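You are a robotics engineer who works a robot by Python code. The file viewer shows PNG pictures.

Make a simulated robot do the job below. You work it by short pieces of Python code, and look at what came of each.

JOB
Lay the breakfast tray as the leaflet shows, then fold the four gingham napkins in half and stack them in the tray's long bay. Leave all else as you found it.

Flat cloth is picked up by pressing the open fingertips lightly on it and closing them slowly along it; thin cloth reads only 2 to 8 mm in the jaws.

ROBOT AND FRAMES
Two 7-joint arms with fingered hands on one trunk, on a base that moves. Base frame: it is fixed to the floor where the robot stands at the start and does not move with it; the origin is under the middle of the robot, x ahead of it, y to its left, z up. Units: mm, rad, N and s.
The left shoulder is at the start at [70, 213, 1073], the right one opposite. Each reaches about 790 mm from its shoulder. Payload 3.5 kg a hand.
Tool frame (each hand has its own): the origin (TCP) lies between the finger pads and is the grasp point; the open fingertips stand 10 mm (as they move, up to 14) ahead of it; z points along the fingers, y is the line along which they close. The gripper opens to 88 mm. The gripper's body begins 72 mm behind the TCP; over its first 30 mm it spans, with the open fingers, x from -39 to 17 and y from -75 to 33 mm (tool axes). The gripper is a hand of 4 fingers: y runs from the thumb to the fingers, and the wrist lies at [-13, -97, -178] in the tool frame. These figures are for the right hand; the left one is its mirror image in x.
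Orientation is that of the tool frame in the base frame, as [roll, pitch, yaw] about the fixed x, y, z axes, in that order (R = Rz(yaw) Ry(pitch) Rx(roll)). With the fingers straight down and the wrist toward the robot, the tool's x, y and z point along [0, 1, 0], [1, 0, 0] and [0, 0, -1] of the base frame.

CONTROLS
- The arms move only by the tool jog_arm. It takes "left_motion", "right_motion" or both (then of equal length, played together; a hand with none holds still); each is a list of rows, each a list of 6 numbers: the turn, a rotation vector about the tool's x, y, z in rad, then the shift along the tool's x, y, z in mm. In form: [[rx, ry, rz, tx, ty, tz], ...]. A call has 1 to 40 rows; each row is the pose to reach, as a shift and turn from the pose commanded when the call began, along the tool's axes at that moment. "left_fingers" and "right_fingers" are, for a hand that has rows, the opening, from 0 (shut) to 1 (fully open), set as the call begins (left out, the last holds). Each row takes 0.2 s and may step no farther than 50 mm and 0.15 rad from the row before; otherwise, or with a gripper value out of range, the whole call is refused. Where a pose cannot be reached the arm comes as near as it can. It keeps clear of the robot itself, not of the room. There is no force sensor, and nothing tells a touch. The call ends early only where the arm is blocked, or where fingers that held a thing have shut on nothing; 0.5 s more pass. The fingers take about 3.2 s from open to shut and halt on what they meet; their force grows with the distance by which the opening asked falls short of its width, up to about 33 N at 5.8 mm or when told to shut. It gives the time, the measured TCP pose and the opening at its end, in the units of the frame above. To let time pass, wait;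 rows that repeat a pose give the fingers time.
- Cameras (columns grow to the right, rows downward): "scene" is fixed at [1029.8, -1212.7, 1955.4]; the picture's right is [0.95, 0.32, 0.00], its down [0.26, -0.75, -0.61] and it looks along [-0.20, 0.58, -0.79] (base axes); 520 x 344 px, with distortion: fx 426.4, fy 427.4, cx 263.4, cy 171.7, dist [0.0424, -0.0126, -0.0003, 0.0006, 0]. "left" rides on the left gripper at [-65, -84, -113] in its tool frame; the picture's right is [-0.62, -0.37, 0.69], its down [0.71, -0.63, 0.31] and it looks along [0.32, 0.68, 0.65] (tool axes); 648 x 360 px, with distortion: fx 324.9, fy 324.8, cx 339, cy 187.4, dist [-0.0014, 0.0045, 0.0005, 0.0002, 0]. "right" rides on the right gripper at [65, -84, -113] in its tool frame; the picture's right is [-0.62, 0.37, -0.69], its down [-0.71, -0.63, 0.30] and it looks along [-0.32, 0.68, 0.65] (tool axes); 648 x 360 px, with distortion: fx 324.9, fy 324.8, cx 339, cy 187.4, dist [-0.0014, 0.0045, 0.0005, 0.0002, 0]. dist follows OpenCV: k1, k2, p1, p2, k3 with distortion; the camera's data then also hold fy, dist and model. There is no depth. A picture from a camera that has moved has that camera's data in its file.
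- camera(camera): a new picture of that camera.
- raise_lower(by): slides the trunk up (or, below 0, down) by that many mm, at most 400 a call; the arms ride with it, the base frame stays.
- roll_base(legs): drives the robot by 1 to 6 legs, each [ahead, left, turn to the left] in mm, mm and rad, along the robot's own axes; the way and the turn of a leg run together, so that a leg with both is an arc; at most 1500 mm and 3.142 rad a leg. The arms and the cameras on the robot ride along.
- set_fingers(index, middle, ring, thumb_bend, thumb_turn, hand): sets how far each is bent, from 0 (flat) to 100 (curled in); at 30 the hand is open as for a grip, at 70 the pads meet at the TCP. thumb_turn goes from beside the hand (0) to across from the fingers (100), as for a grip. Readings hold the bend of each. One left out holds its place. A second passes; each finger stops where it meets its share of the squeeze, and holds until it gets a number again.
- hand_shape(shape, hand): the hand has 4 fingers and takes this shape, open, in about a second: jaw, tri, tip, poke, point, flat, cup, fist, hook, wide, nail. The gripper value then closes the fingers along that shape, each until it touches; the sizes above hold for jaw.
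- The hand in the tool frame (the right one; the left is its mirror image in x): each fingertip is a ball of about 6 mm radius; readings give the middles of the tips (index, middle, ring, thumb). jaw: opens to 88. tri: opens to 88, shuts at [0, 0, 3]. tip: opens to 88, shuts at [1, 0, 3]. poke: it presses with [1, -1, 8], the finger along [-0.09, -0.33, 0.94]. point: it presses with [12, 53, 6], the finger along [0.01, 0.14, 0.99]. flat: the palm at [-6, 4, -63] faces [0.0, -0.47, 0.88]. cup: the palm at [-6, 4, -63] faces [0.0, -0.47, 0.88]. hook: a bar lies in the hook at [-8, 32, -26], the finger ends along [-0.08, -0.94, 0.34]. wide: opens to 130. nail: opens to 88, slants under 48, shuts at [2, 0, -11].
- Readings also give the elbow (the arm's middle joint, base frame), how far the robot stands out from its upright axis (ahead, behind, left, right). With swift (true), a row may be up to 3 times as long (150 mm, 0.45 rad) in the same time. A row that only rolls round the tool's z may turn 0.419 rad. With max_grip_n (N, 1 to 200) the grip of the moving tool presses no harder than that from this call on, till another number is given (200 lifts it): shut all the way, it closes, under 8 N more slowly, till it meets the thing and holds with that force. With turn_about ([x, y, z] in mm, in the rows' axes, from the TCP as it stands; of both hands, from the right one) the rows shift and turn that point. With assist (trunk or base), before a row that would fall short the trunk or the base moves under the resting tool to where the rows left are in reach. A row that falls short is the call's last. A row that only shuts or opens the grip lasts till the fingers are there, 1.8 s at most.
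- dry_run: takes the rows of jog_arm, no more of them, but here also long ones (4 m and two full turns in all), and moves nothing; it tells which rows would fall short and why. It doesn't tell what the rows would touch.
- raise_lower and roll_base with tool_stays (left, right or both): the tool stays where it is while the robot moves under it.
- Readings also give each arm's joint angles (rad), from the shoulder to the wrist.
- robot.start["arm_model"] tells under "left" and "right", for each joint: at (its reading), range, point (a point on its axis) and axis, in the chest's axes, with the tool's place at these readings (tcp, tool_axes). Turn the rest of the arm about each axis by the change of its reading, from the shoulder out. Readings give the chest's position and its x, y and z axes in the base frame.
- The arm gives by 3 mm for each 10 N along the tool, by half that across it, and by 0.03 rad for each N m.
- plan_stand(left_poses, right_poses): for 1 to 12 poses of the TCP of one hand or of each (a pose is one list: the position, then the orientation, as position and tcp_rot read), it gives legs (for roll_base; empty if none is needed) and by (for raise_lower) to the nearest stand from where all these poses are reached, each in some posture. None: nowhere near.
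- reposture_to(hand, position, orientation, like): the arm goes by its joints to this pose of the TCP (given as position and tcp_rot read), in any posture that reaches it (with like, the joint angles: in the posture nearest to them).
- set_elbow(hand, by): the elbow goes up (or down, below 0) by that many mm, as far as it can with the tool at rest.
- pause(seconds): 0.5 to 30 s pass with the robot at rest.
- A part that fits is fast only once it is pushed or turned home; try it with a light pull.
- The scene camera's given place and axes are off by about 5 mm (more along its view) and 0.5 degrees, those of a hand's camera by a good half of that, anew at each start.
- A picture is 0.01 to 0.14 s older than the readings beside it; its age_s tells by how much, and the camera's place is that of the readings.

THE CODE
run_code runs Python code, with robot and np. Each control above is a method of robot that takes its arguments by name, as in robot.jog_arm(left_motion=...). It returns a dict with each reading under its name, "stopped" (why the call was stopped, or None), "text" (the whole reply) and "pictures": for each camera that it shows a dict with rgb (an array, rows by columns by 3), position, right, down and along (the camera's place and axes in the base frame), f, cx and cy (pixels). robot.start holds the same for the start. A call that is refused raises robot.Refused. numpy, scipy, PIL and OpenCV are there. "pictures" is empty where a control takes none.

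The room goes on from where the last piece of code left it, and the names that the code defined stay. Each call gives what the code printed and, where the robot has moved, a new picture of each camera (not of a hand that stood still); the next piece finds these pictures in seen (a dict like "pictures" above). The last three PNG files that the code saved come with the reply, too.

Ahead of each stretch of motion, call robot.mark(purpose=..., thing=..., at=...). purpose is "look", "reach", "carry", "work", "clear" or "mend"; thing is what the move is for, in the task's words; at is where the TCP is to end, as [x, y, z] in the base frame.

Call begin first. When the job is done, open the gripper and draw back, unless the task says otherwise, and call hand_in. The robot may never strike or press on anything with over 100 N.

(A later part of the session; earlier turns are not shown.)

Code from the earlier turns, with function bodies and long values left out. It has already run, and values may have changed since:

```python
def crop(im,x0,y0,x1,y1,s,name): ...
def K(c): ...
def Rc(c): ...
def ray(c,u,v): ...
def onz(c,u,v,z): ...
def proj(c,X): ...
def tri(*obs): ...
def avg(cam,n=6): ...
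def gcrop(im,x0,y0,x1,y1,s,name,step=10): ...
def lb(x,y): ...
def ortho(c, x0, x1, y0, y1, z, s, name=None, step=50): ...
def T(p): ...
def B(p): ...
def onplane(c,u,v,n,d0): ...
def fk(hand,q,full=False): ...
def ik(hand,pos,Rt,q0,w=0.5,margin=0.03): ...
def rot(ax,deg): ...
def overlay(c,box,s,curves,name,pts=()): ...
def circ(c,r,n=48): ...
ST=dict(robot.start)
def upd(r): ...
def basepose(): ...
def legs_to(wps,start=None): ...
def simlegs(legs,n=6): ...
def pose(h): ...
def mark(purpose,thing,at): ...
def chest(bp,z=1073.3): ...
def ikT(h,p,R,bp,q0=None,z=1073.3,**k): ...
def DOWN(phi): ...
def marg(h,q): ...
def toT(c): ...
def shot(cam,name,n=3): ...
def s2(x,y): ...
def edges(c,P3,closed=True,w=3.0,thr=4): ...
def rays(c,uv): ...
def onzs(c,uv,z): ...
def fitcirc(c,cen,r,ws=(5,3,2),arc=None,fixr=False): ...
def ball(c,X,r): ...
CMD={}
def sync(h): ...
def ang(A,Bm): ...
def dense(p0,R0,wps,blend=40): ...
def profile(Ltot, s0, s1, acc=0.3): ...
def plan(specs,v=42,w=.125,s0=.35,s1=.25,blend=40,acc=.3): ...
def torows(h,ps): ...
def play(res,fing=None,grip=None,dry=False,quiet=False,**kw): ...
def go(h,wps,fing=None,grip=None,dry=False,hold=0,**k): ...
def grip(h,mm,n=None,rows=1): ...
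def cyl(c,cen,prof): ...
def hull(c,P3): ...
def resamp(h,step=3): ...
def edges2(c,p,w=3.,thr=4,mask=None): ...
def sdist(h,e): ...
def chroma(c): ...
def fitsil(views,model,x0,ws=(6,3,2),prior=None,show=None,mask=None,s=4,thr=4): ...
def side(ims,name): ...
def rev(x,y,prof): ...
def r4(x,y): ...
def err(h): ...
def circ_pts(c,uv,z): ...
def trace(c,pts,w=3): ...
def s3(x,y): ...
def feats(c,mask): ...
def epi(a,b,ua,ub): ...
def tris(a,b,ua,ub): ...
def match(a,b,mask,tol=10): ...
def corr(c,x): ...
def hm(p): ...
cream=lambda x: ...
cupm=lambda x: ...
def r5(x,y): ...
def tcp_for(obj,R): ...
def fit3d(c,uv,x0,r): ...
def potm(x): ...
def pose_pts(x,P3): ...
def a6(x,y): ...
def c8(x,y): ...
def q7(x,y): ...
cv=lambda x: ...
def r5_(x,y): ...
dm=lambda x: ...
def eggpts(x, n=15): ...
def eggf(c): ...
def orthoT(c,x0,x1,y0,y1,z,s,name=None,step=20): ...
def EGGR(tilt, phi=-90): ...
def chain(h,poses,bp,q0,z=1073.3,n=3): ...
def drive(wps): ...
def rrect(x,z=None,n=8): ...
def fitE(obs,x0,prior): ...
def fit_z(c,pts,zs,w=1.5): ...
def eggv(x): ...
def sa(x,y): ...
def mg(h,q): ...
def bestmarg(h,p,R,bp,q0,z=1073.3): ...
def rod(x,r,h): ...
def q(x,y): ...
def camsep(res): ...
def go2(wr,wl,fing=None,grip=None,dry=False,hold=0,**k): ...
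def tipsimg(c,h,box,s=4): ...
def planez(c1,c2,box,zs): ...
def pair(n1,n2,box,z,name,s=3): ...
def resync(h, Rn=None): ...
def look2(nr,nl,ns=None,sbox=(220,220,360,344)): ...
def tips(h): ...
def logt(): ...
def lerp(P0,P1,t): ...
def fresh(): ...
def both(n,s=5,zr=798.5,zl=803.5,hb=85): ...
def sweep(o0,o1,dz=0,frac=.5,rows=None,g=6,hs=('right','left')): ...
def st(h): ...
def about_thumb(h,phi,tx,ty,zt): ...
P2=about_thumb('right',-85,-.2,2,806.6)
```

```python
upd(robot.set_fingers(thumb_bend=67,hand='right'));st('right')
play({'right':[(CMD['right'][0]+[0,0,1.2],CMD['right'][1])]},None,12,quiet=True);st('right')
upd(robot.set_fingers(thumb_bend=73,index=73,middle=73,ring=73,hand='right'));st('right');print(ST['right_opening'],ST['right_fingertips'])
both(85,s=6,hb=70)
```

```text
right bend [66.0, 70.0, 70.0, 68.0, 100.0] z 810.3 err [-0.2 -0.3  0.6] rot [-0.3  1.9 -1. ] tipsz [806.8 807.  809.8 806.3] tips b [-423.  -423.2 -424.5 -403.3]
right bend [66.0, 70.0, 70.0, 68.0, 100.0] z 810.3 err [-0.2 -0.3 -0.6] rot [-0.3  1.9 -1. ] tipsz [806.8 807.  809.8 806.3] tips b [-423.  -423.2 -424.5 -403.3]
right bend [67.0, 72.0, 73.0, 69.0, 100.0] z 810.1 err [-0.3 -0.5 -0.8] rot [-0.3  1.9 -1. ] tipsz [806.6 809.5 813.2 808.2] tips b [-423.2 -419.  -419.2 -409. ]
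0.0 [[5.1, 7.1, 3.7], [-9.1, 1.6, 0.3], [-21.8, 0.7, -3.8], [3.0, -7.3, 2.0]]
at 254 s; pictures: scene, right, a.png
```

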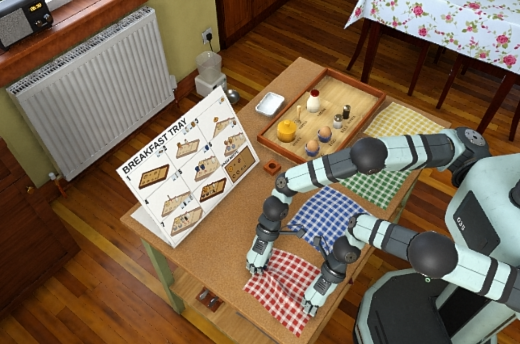

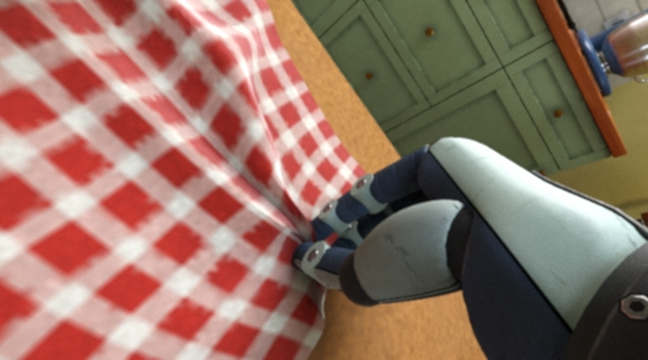

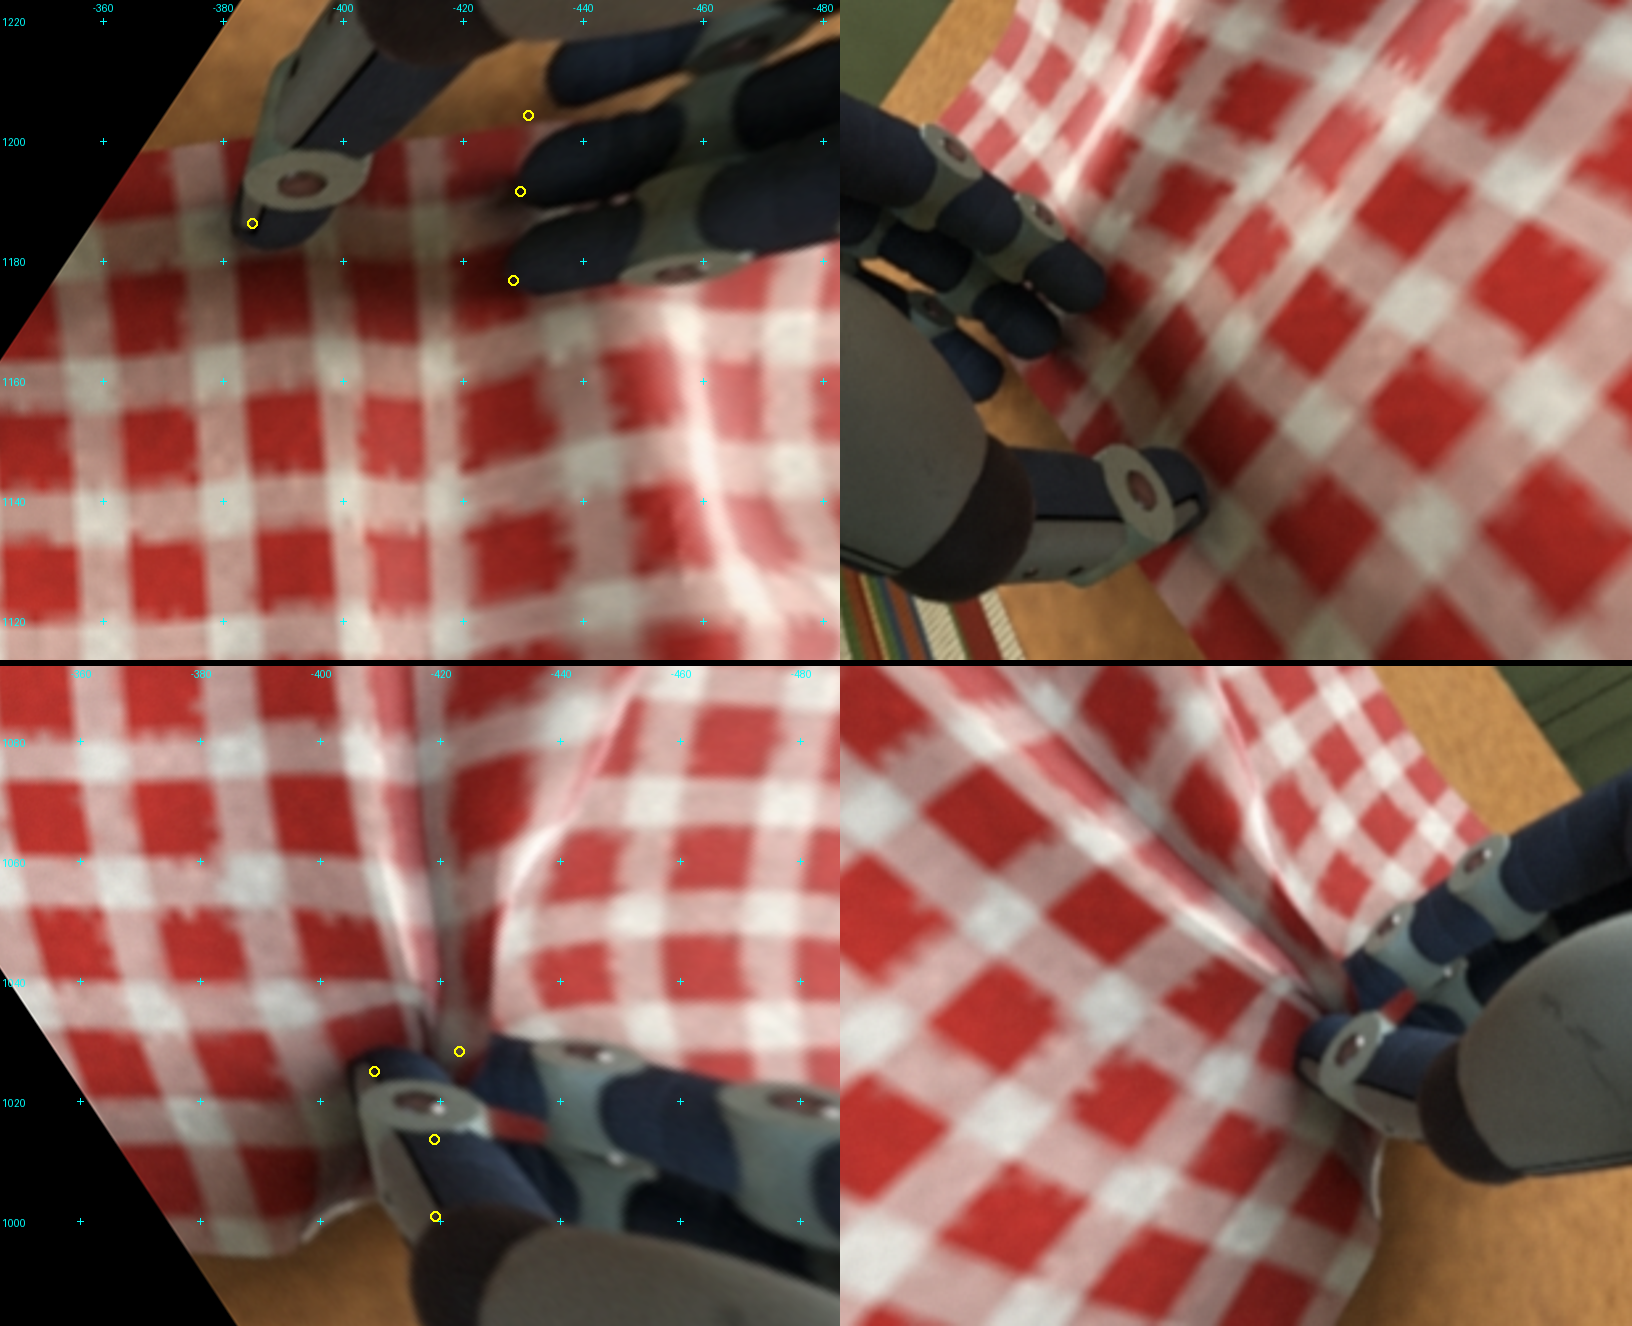

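```python
upd(robot.set_fingers(index=54,middle=54,ring=54,hand='left'));st('left')
P2=about_thumb('left',-95,-.3,0,807.5);print(P2[0]);play({'left':[P2]},None,30,quiet=True);st('left')
for k in(57,60):
    upd(robot.set_fingers(index=k,middle=k,ring=k,hand='left'));st('left')
st('right');both(86,s=6,hb=70)
```

```text
left bend [54.0, 54.0, 54.0, 53.0, 100.0] z 811.4 err [-1.5  0.2  2.2] rot [ 5.8  4.5 -2.3] tipsz [808.4 809.2 810.8 808.2] tips b [-435.  -437.5 -438.3 -384.9]
[1185.  -413.1  810.6]
left bend [54.0, 54.0, 54.0, 53.0, 100.0] z 811.1 err [-1.6  0.3  0.5] rot [ 1.5 -2.1 -0.3] tipsz [807.7 808.5 810.2 808.4] tips b [-434.9 -437.3 -438.2 -384.8]
left bend [55.0, 55.0, 56.0, 53.0, 100.0] z 811.1 err [-1.7  0.3  0.5] rot [-0.5 -2.  -2.3] tipsz [807.2 808.9 810.3 808.3] tips b [-434.8 -436.2 -436.6 -384.8]
left bend [58.0, 59.0, 59.0, 53.0, 100.0] z 811.3 err [-1.5  0.   0.7] rot [-1.5 -1.9 -1.3] tipsz [807.2 807.7 810.6 808.5] tips b [-430.9 -431.6 -432.6 -385.1]
right bend [67.0, 72.0, 73.0, 69.0, 100.0] z 810.0 err [-0.4 -0.8 -0.9] rot [-2.1 -0.3 -2. ] tipsz [806.3 809.4 813.  808.1] tips b [-423.5 -419.2 -419.4 -409.3]
at 257 s; pictures: scene, a.png
```

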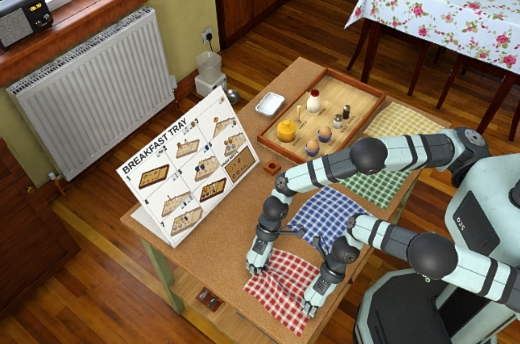

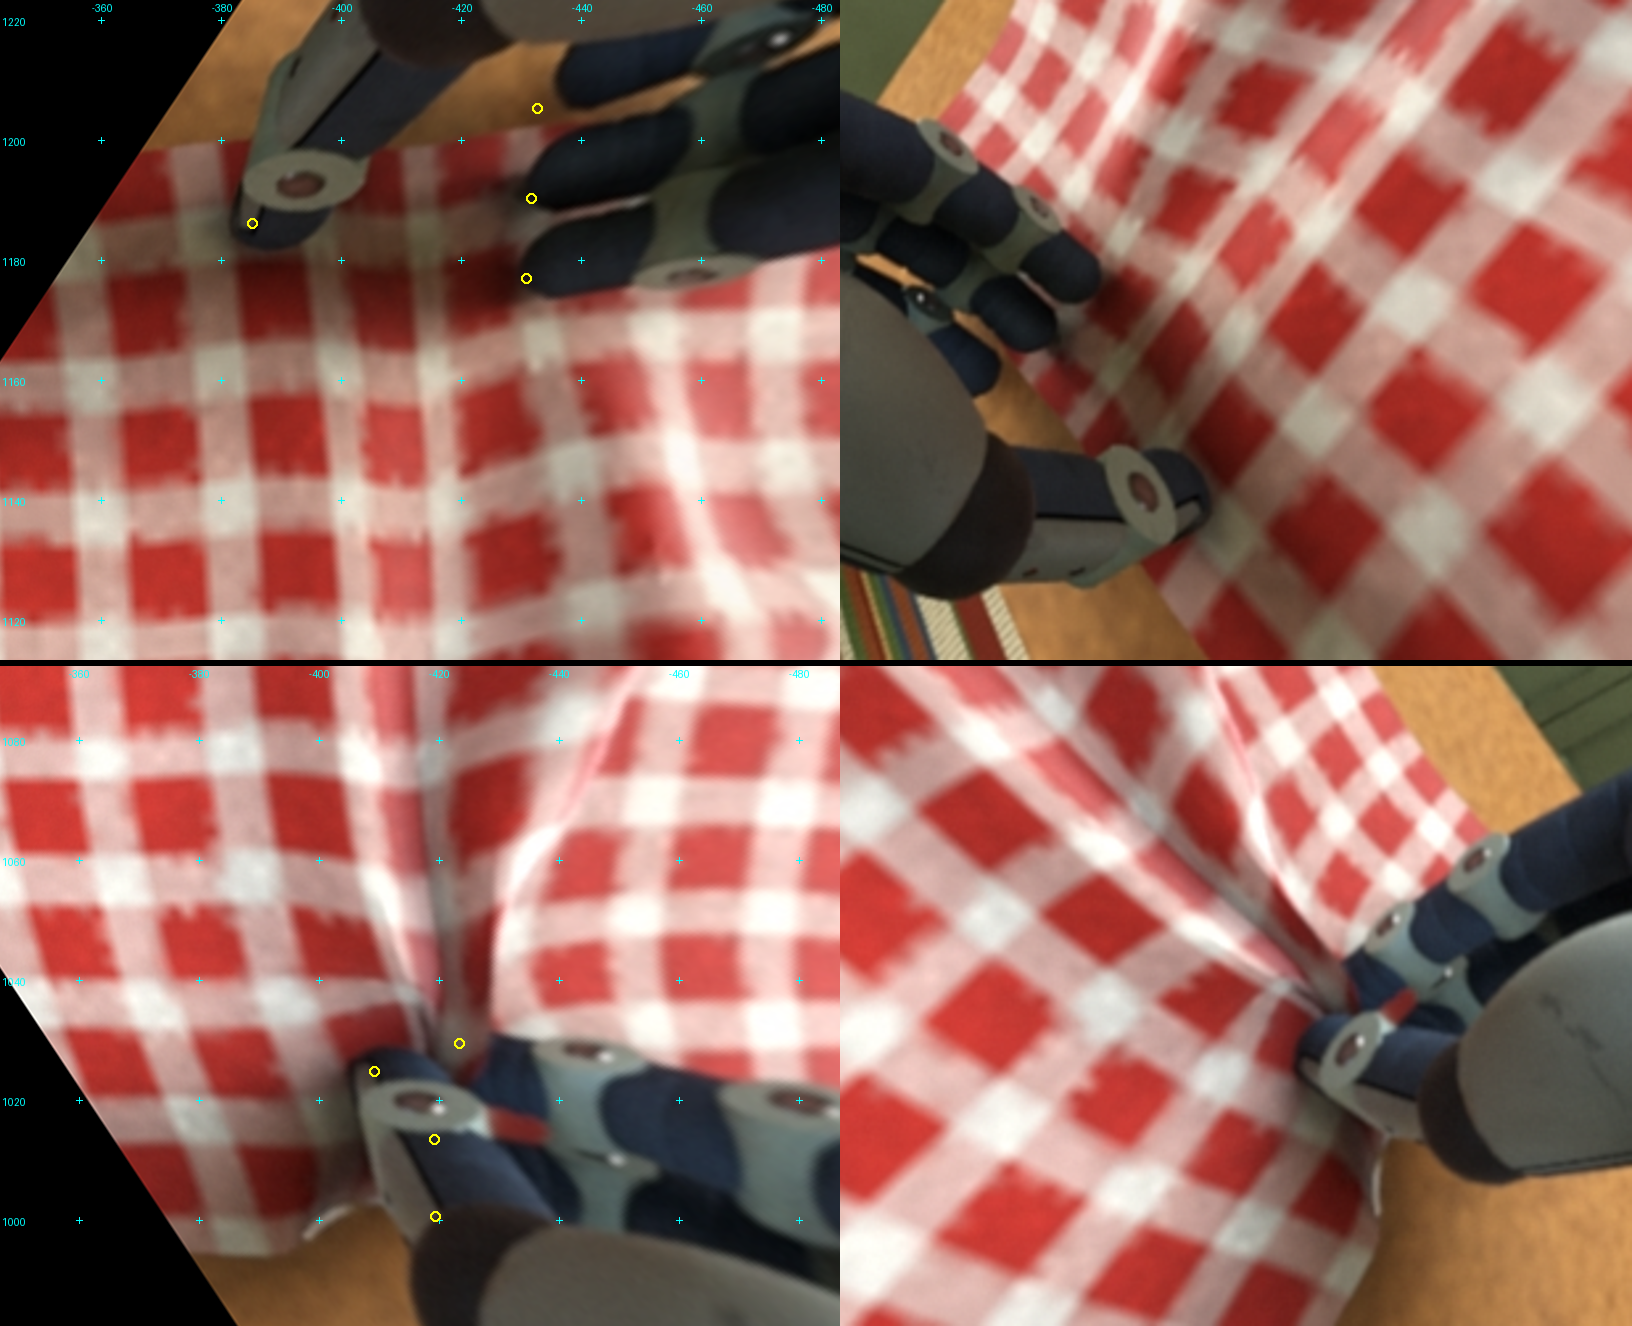

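```python
for k in(63,66):
    upd(robot.set_fingers(index=k,middle=k,ring=k,hand='left'));st('left')
both(87,s=6,hb=70)
```

```text
left bend [59.0, 62.0, 63.0, 52.0, 100.0] z 811.5 err [-1.2 -0.6  0.9] rot [-5.3  0.5 -0.3] tipsz [807.1 807.7 811.5 808.6] tips b [-430.5 -428.3 -429.1 -385.7]
left bend [61.0, 66.0, 66.0, 53.0, 100.0] z 811.4 err [-1.1 -0.7  0.8] rot [-3.3  0.3 -0.3] tipsz [807.5 808.2 812.2 808.6] tips b [-427.  -424.3 -426.7 -385.8]
at 259 s; pictures: scene, left, a.png
```

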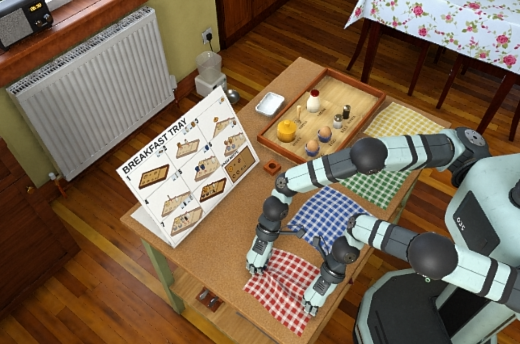

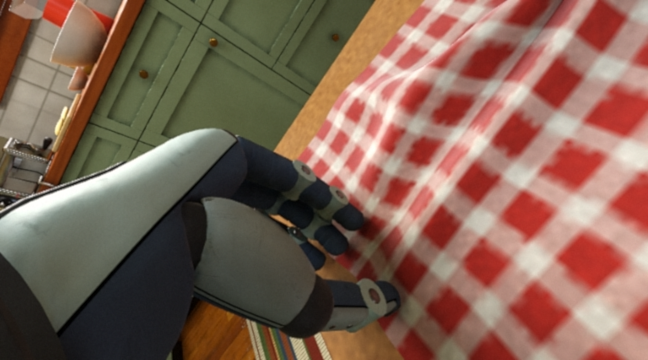

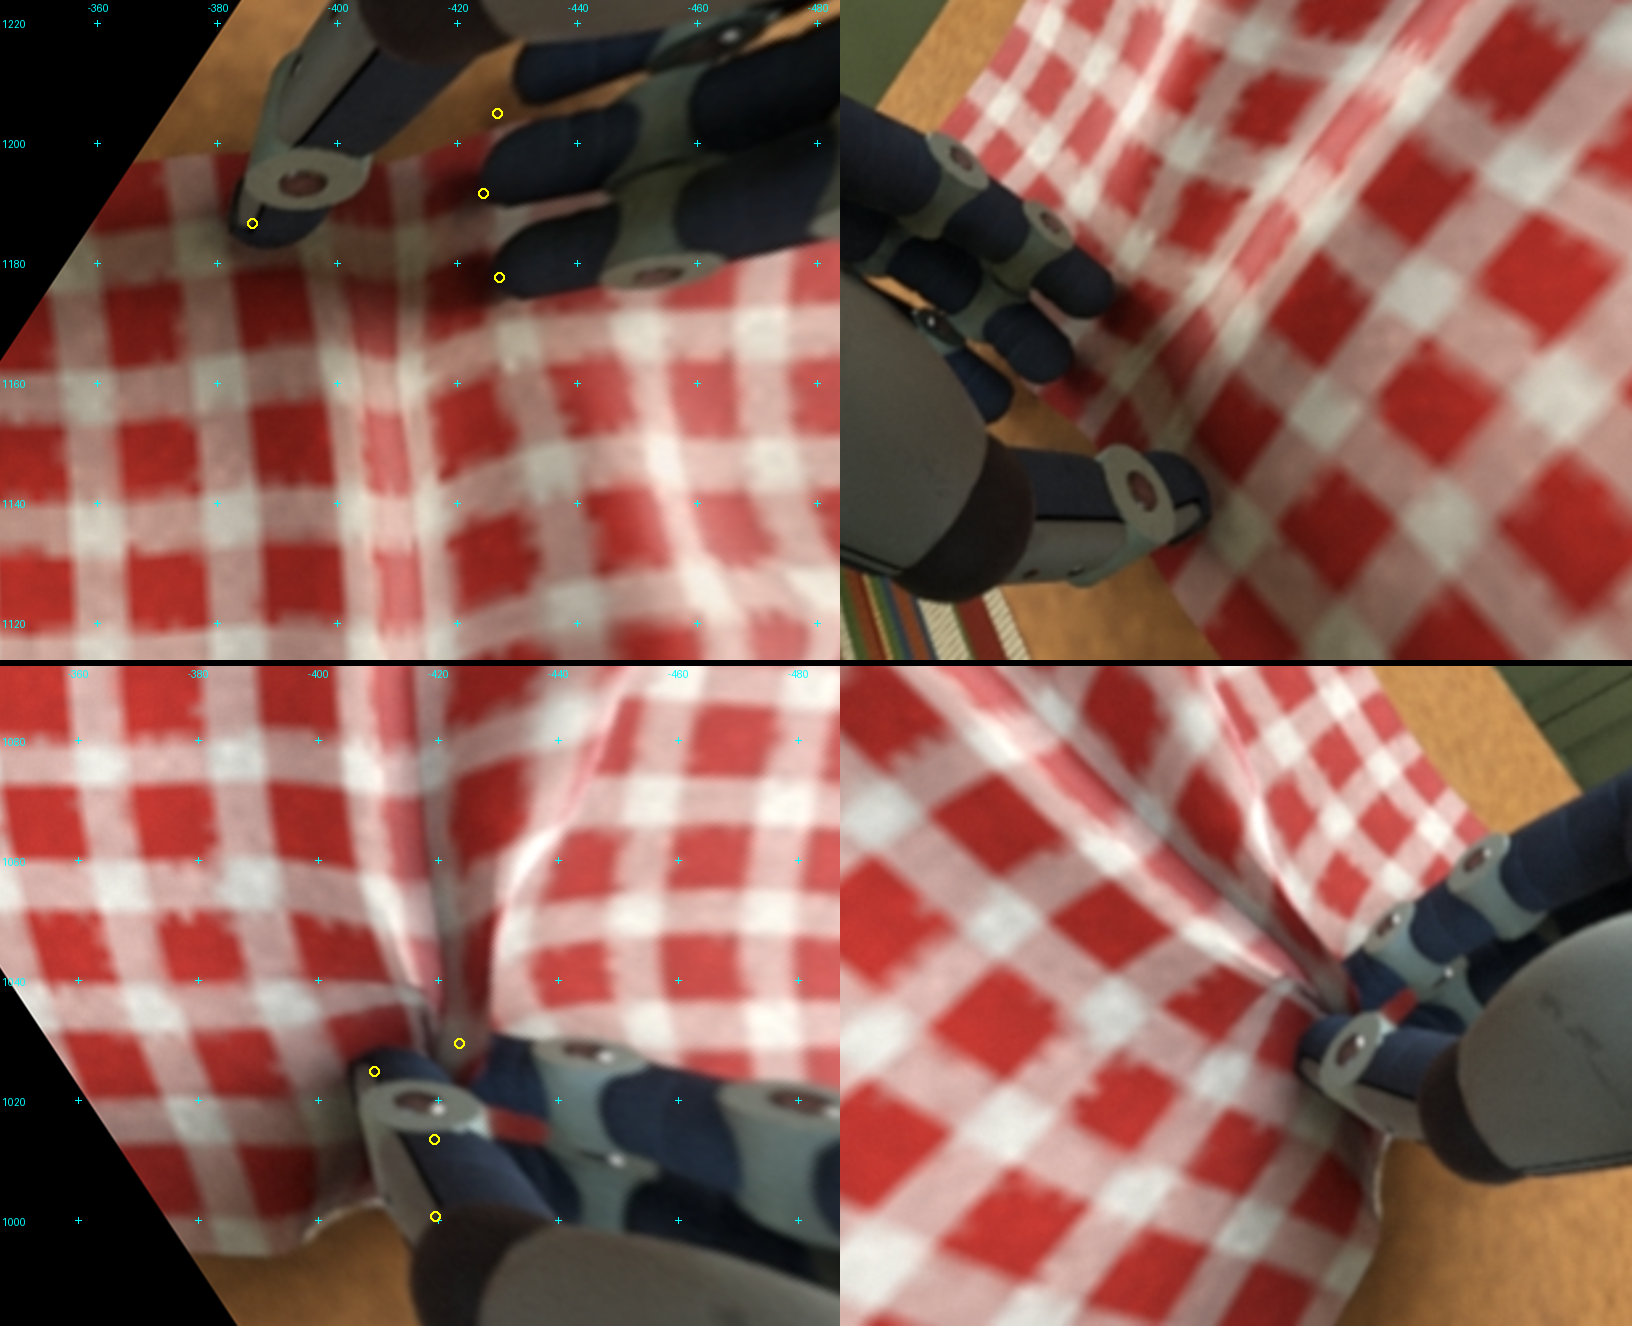

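```python
def about_tip(h,i,phi,tx,ty,zt,tz=3.):
    th=np.array(ST[h+'_fingertips'][i]);th[2]=tz
    t=CMD[h][0]+CMD[h][1]@th;R=DOWN(phi)@rot('x',tx)@rot('y',ty);t[2]=zt
    return (t-R@th,R)
P0=CMD['left'];P1=about_tip('left',0,-95,9,-1.5,807.6)
P2=(P0[0].copy(),DOWN(-95)@rot('x',-.6)@rot('y',-3));P2[0][2]=810.5
print(P0[0],P1[0],camsep({'right':[CMD['right']]*2,'left':[P1,P2]}))
play({'left':[lerp(P0,P1,.5),P1]},quiet=True);st('left')
upd(robot.set_fingers(thumb_bend=59,hand='left'));st('left')
play({'left':[lerp(P1,P2,t) for t in(.4,.75,1)]},quiet=True);st('left');both(88,s=6,hb=70)
```

```text
[1185.  -413.1  810.6] [1185.  -413.7  812.6] 56.749163250702786
left bend [64.0, 66.0, 66.0, 54.0, 100.0] z 812.7 err [-0.8 -0.3  0.1] rot [-0.2  4.2 -3.4] tipsz [806.6 807.7 811.  814.5] tips b [-424.9 -423.8 -426.9 -385.9]
left bend [64.0, 66.0, 66.0, 59.0, 100.0] z 812.7 err [-0.8  0.2  0.1] rot [ 1.8  4.  -4.4] tipsz [806.6 807.6 811.  812.9] tips b [-424.5 -423.4 -426.5 -393.3]
left bend [66.0, 67.0, 66.0, 59.0, 100.0] z 811.0 err [-0.7  0.4  0.5] rot [ 4.7 -1.8 -5. ] tipsz [807.8 807.8 810.6 807.9] tips b [-422.3 -423.2 -425.8 -392.7]
at 262 s; pictures: scene, left, a.png
```

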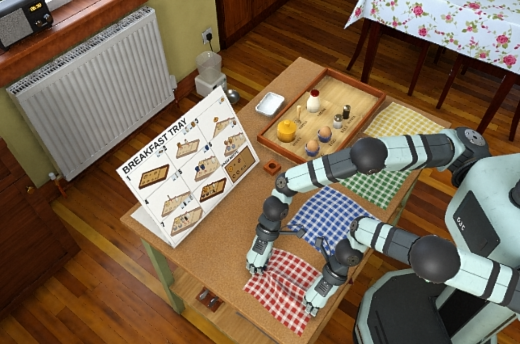

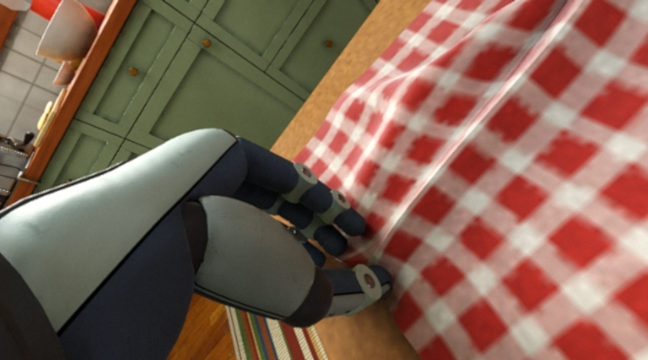

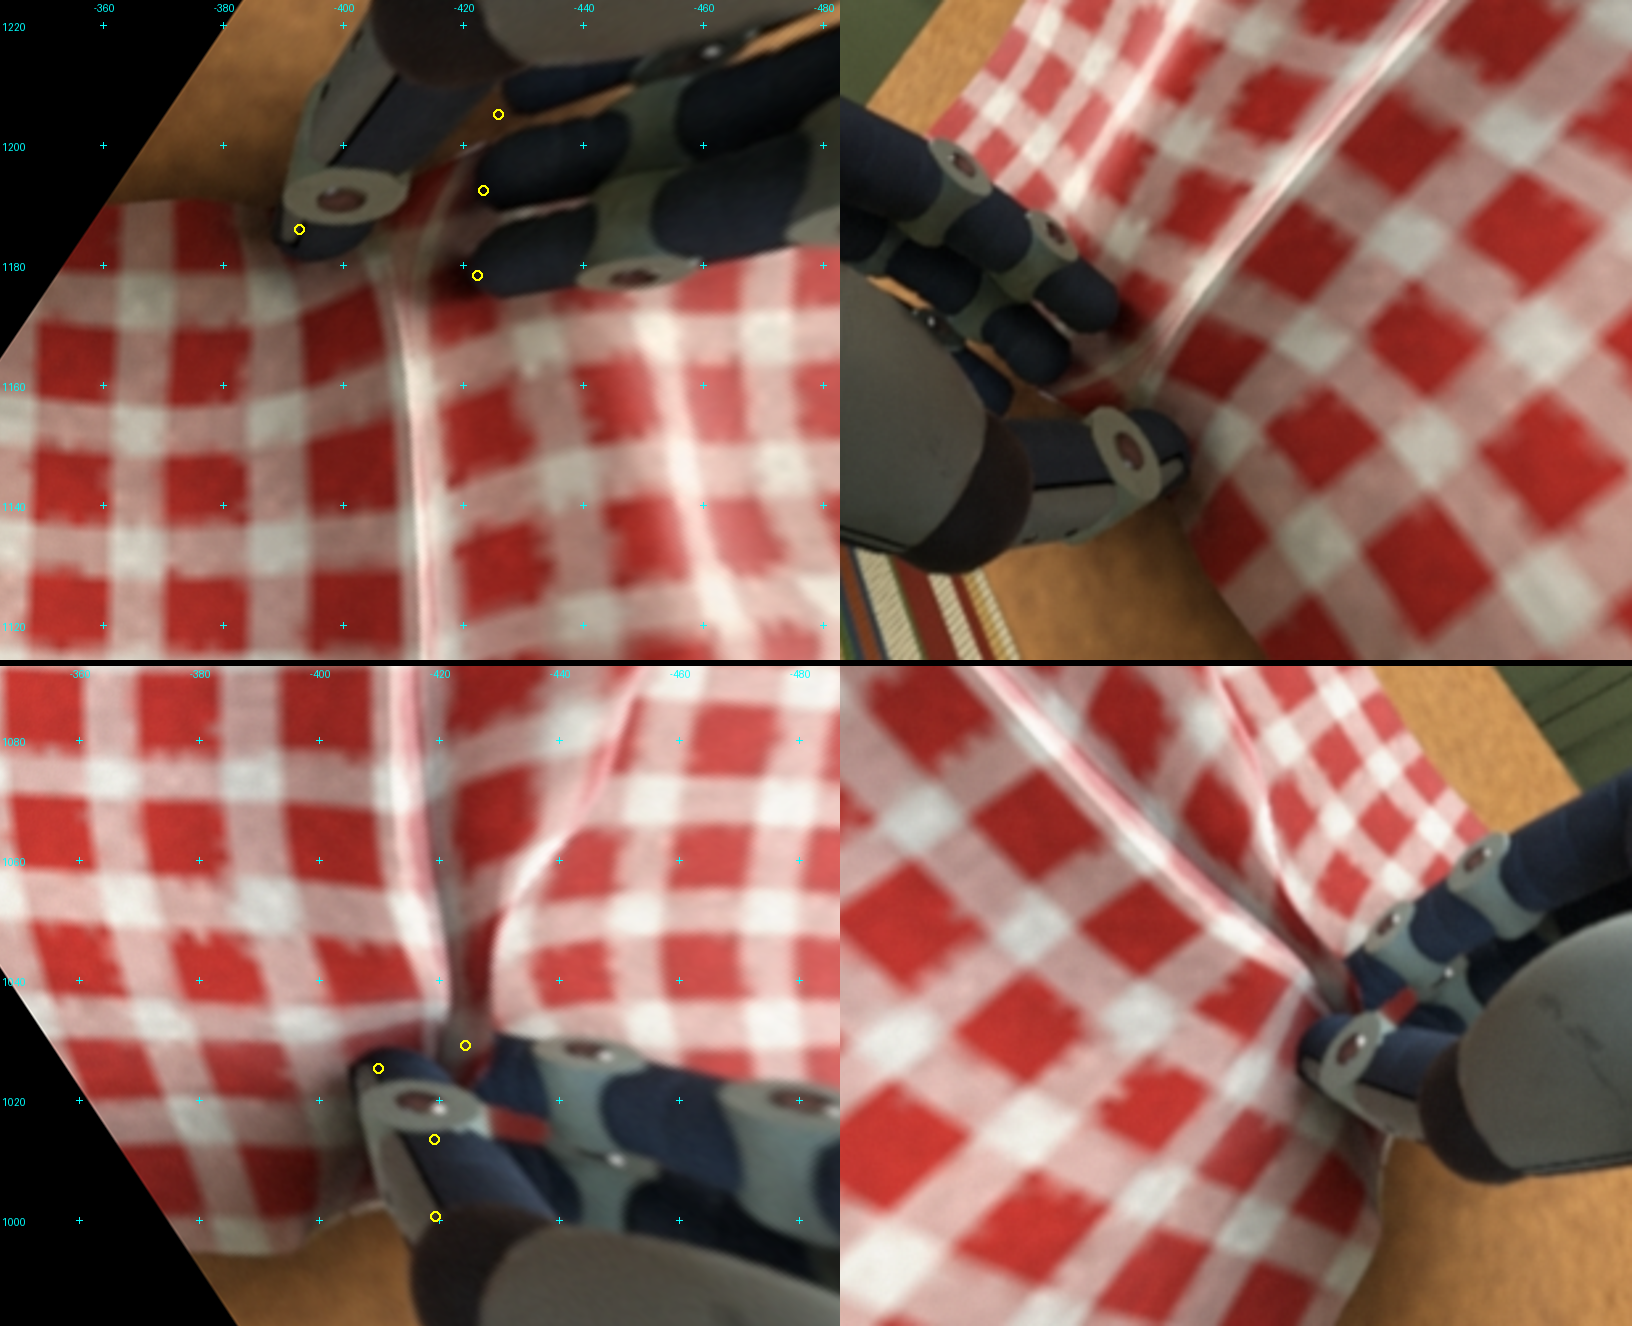

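```python
upd(robot.set_fingers(index=70,middle=70,ring=70,thumb_bend=63,hand='left'));st('left')
upd(robot.set_fingers(thumb_bend=67,hand='left'));st('left')
both(89,s=6,hb=70)
```

```text
left bend [69.0, 69.0, 70.0, 63.0, 100.0] z 811.2 err [-0.9  0.   0.7] rot [ 4.7 -1.8 -5. ] tipsz [807.1 807.9 809.8 808. ] tips b [-418.7 -420.9 -421.  -397.2]
left bend [69.0, 70.0, 70.0, 69.0, 100.0] z 811.5 err [-0.7  2.1  1. ] rot [ 9.8 -3.3 -7.3] tipsz [807.3 808.  810.1 807.8] tips b [-416.6 -418.4 -419.  -397.9]
at 264 s; pictures: scene, left, a.png
```

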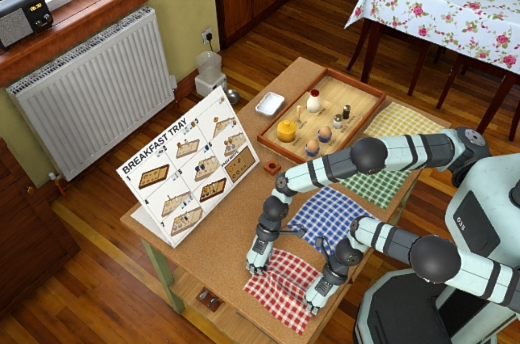

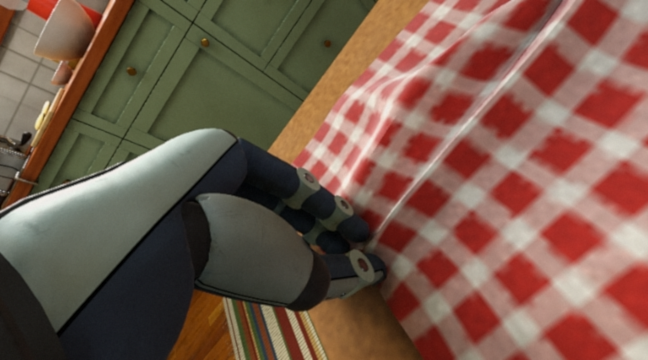

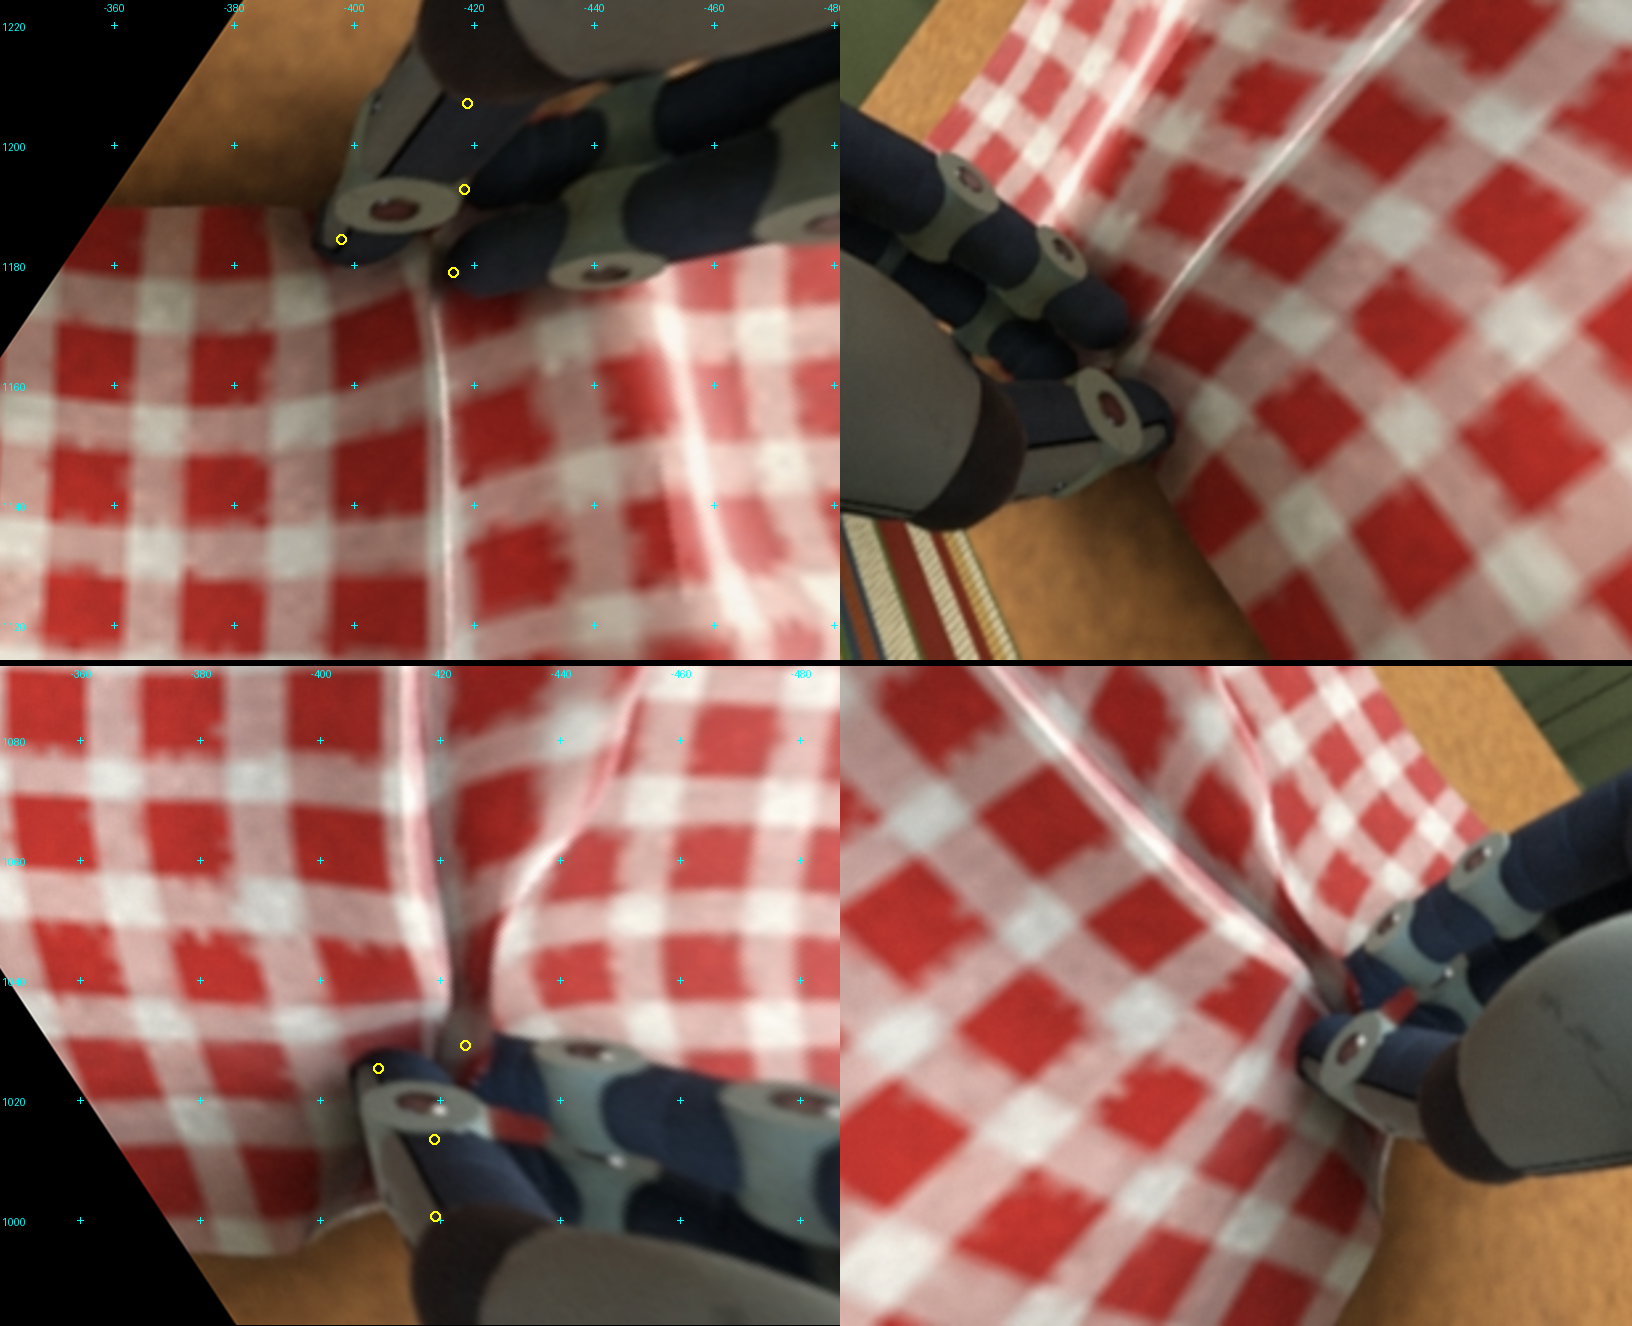

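```python
play({'left':[(CMD['left'][0]+[0,0,1.6],CMD['left'][1])]},None,12,quiet=True);st('left')
upd(robot.set_fingers(thumb_bend=73,index=73,middle=73,ring=73,hand='left'));st('left');print(ST['left_opening'],ST['left_fingertips'])
mark('work','red napkin',CMD['left'][0]+[0,0,40])
go2([(CMD['right'][0]+[0,0,40],CMD['right'][1])],[(CMD['left'][0]+[0,0,40],CMD['left'][1])],v=10,s0=.4,s1=.5)
for h in CMD:print(ST[h+'_bend'],ST[h+'_fingertips'])
look2('R90','L90','S12',(220,200,360,344))
```

```text
left bend [69.0, 70.0, 70.0, 69.0, 100.0] z 811.3 err [-0.6  1.3 -0.8] rot [ 9.8 -3.3 -7.3] tipsz [807.1 807.8 809.9 807.6] tips b [-417.4 -419.2 -419.8 -398.7]
left bend [70.0, 71.0, 73.0, 70.0, 100.0] z 811.0 err [-0.4  0.9 -1.1] rot [ 6.7 -2.  -7.1] tipsz [807.8 809.  814.2 808.4] tips b [-417.1 -416.1 -415.2 -405. ]
0.0 [[-4.7, 5.4, 3.5], [9.2, 3.1, 1.5], [22.0, 1.0, -4.3], [-2.5, -7.0, 2.7]]
right t=267.4 at [1022.2 -416.8  848.9] err [-0.7 -0.7 -2. ] rot err mrad [ 1.9  0.1 -1.9] open 0.0
left t=267.4 at [1183.8 -412.4  850.4] err [-1.2  0.7 -1.7] rot err mrad [ 8.7 -2.2 -5.2] open 0.0
[70.0, 72.0, 73.0, 70.0, 100.0] [[-6.2, 5.8, 3.1], [8.7, 2.7, -0.2], [22.0, 1.0, -4.3], [-2.8, -6.1, 2.4]]
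[67.0, 72.0, 73.0, 69.0, 100.0] [[6.0, 8.2, 4.1], [-9.1, 1.6, 0.3], [-21.8, 0.7, -3.8], [3.4, -6.6, 1.9]]
at 267 s; pictures: scene, right, left, a.png, d.png
```

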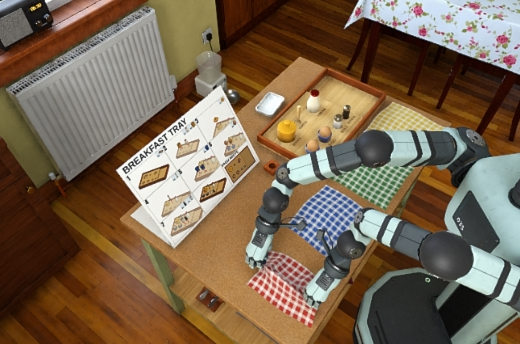

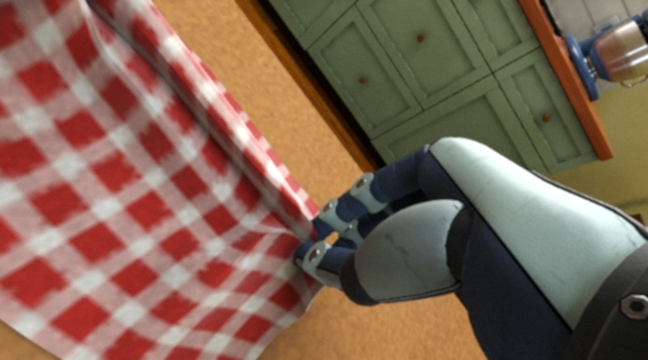

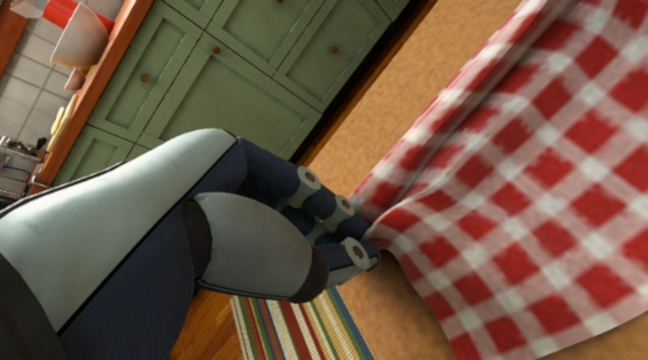

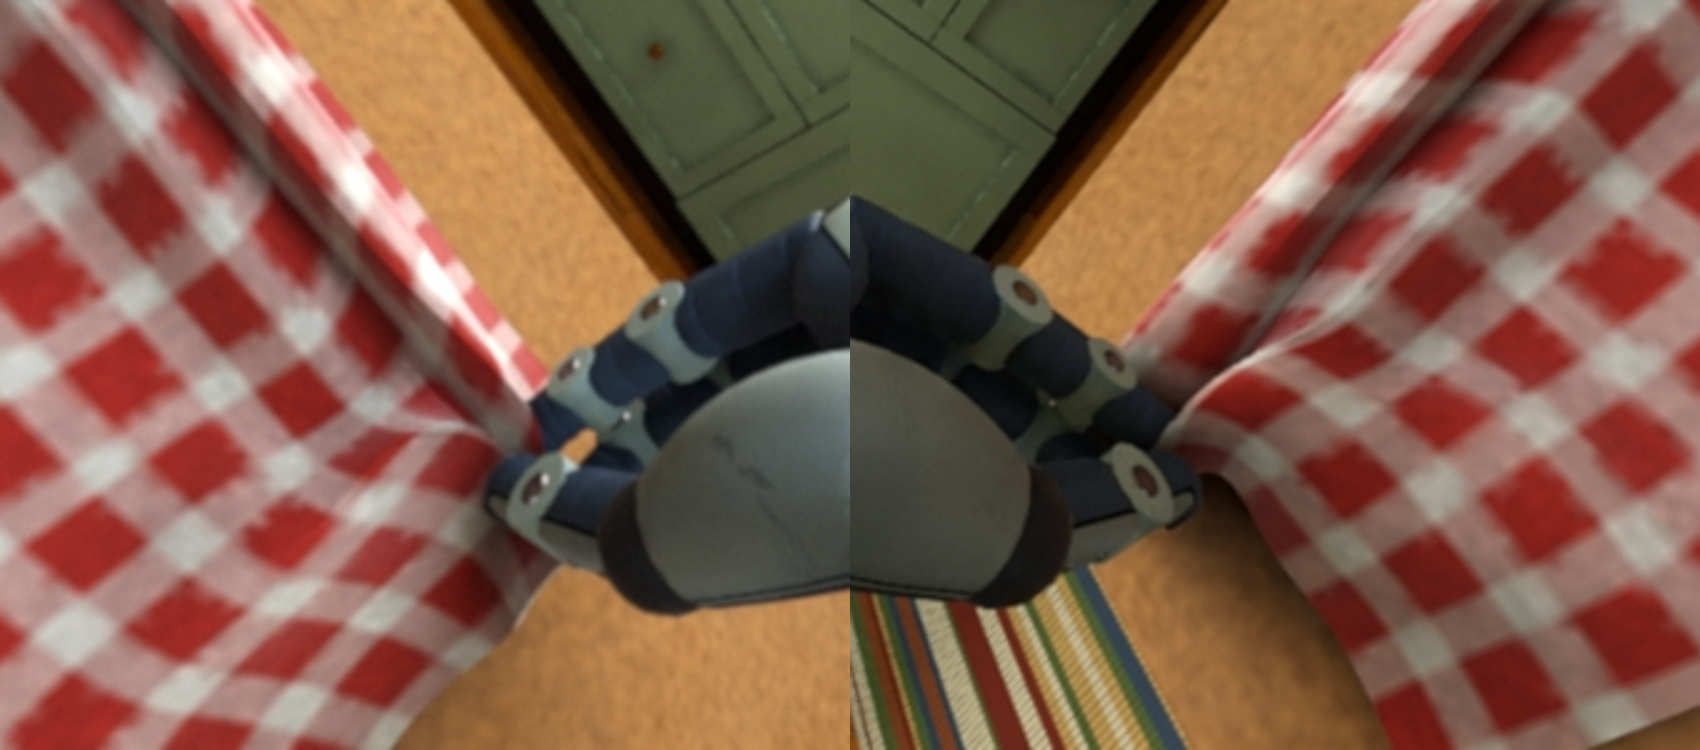

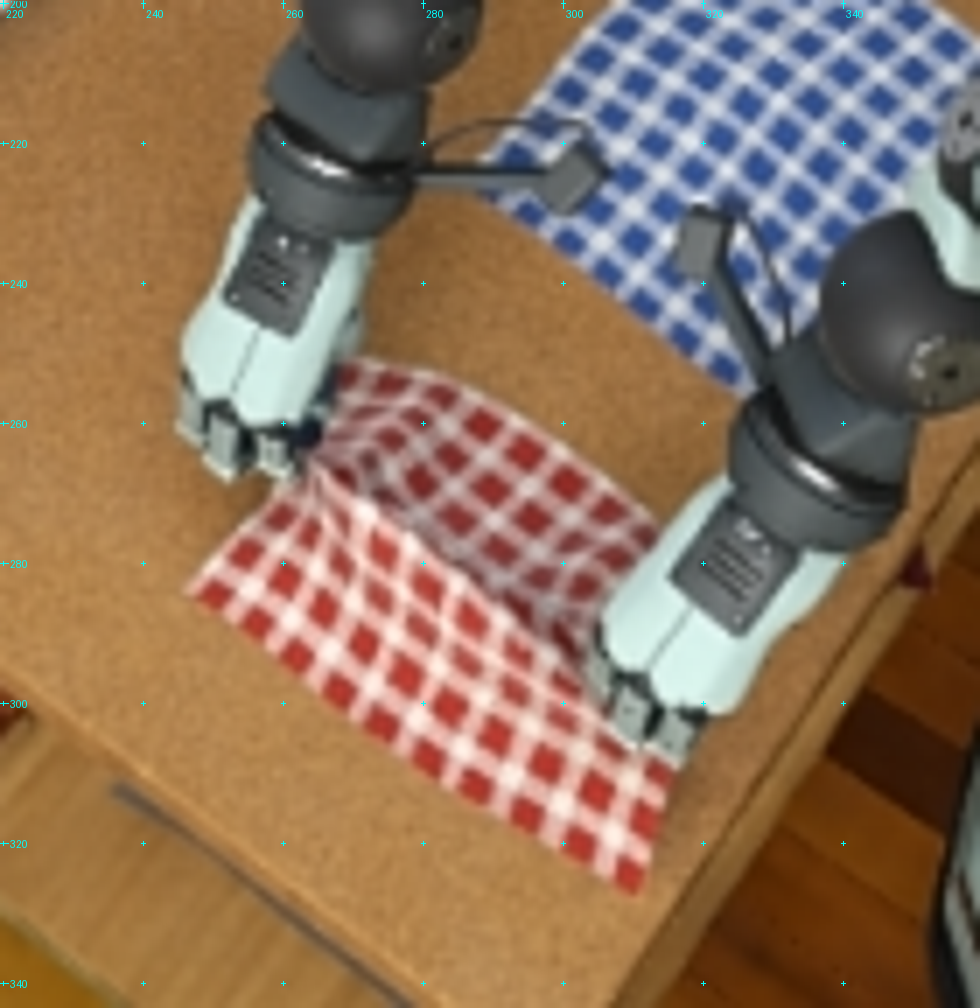

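```python
RRc=DOWN(-85);RLc=DOWN(-95)
mark('work','red napkin',[1187,-414,1010])
wr=[(np.array([1020,-415.,1010]),RRc)];wl=[(np.array([1187,-415.,1011]),RLc)]
go2(wr,wl,v=22,s0=.3,s1=.2,dry=True)
go2(wr,wl,v=22,s0=.3,s1=.2)
for h in CMD:print(ST[h+'_bend'],ST[h+'_fingertips'])
look2('R91','L91','S13',(220,170,380,330))
```

```text
10 rows: every row is in reach
left fingertips at the last pose, as now bent (base frame): [[999.0, -755.0, 1006.0], [1014.0, -759.0, 1009.0], [1027.0, -762.0, 1013.0], [1006.0, -745.0, 1006.0]]
right fingertips at the last pose, as now bent (base frame): [[852.0, -711.0, 1005.0], [839.0, -702.0, 1009.0], [827.0, -698.0, 1013.0], [852.0, -697.0, 1007.0]]
right t=269.9 at [1019.6 -415.2 1008.3] err [-0.4 -0.2 -1.7] rot err mrad [ 1.8 -2.8  0.2] open 0.0
left t=269.9 at [1185.6 -415.2 1009.4] err [-1.4 -0.2 -1.6] rot err mrad [ 3.3 -3.3 -3.3] open 0.0
[70.0, 72.0, 73.0, 70.0, 100.0] [[-6.2, 5.8, 3.1], [8.4, 3.9, 0.0], [22.0, 1.0, -4.3], [-2.8, -6.1, 2.4]]
[67.0, 72.0, 73.0, 69.0, 100.0] [[6.0, 8.2, 4.1], [-9.1, 1.6, 0.3], [-21.8, 0.7, -3.8], [3.4, -6.6, 1.9]]
at 270 s; pictures: scene, right, left, a.png, d.png
```

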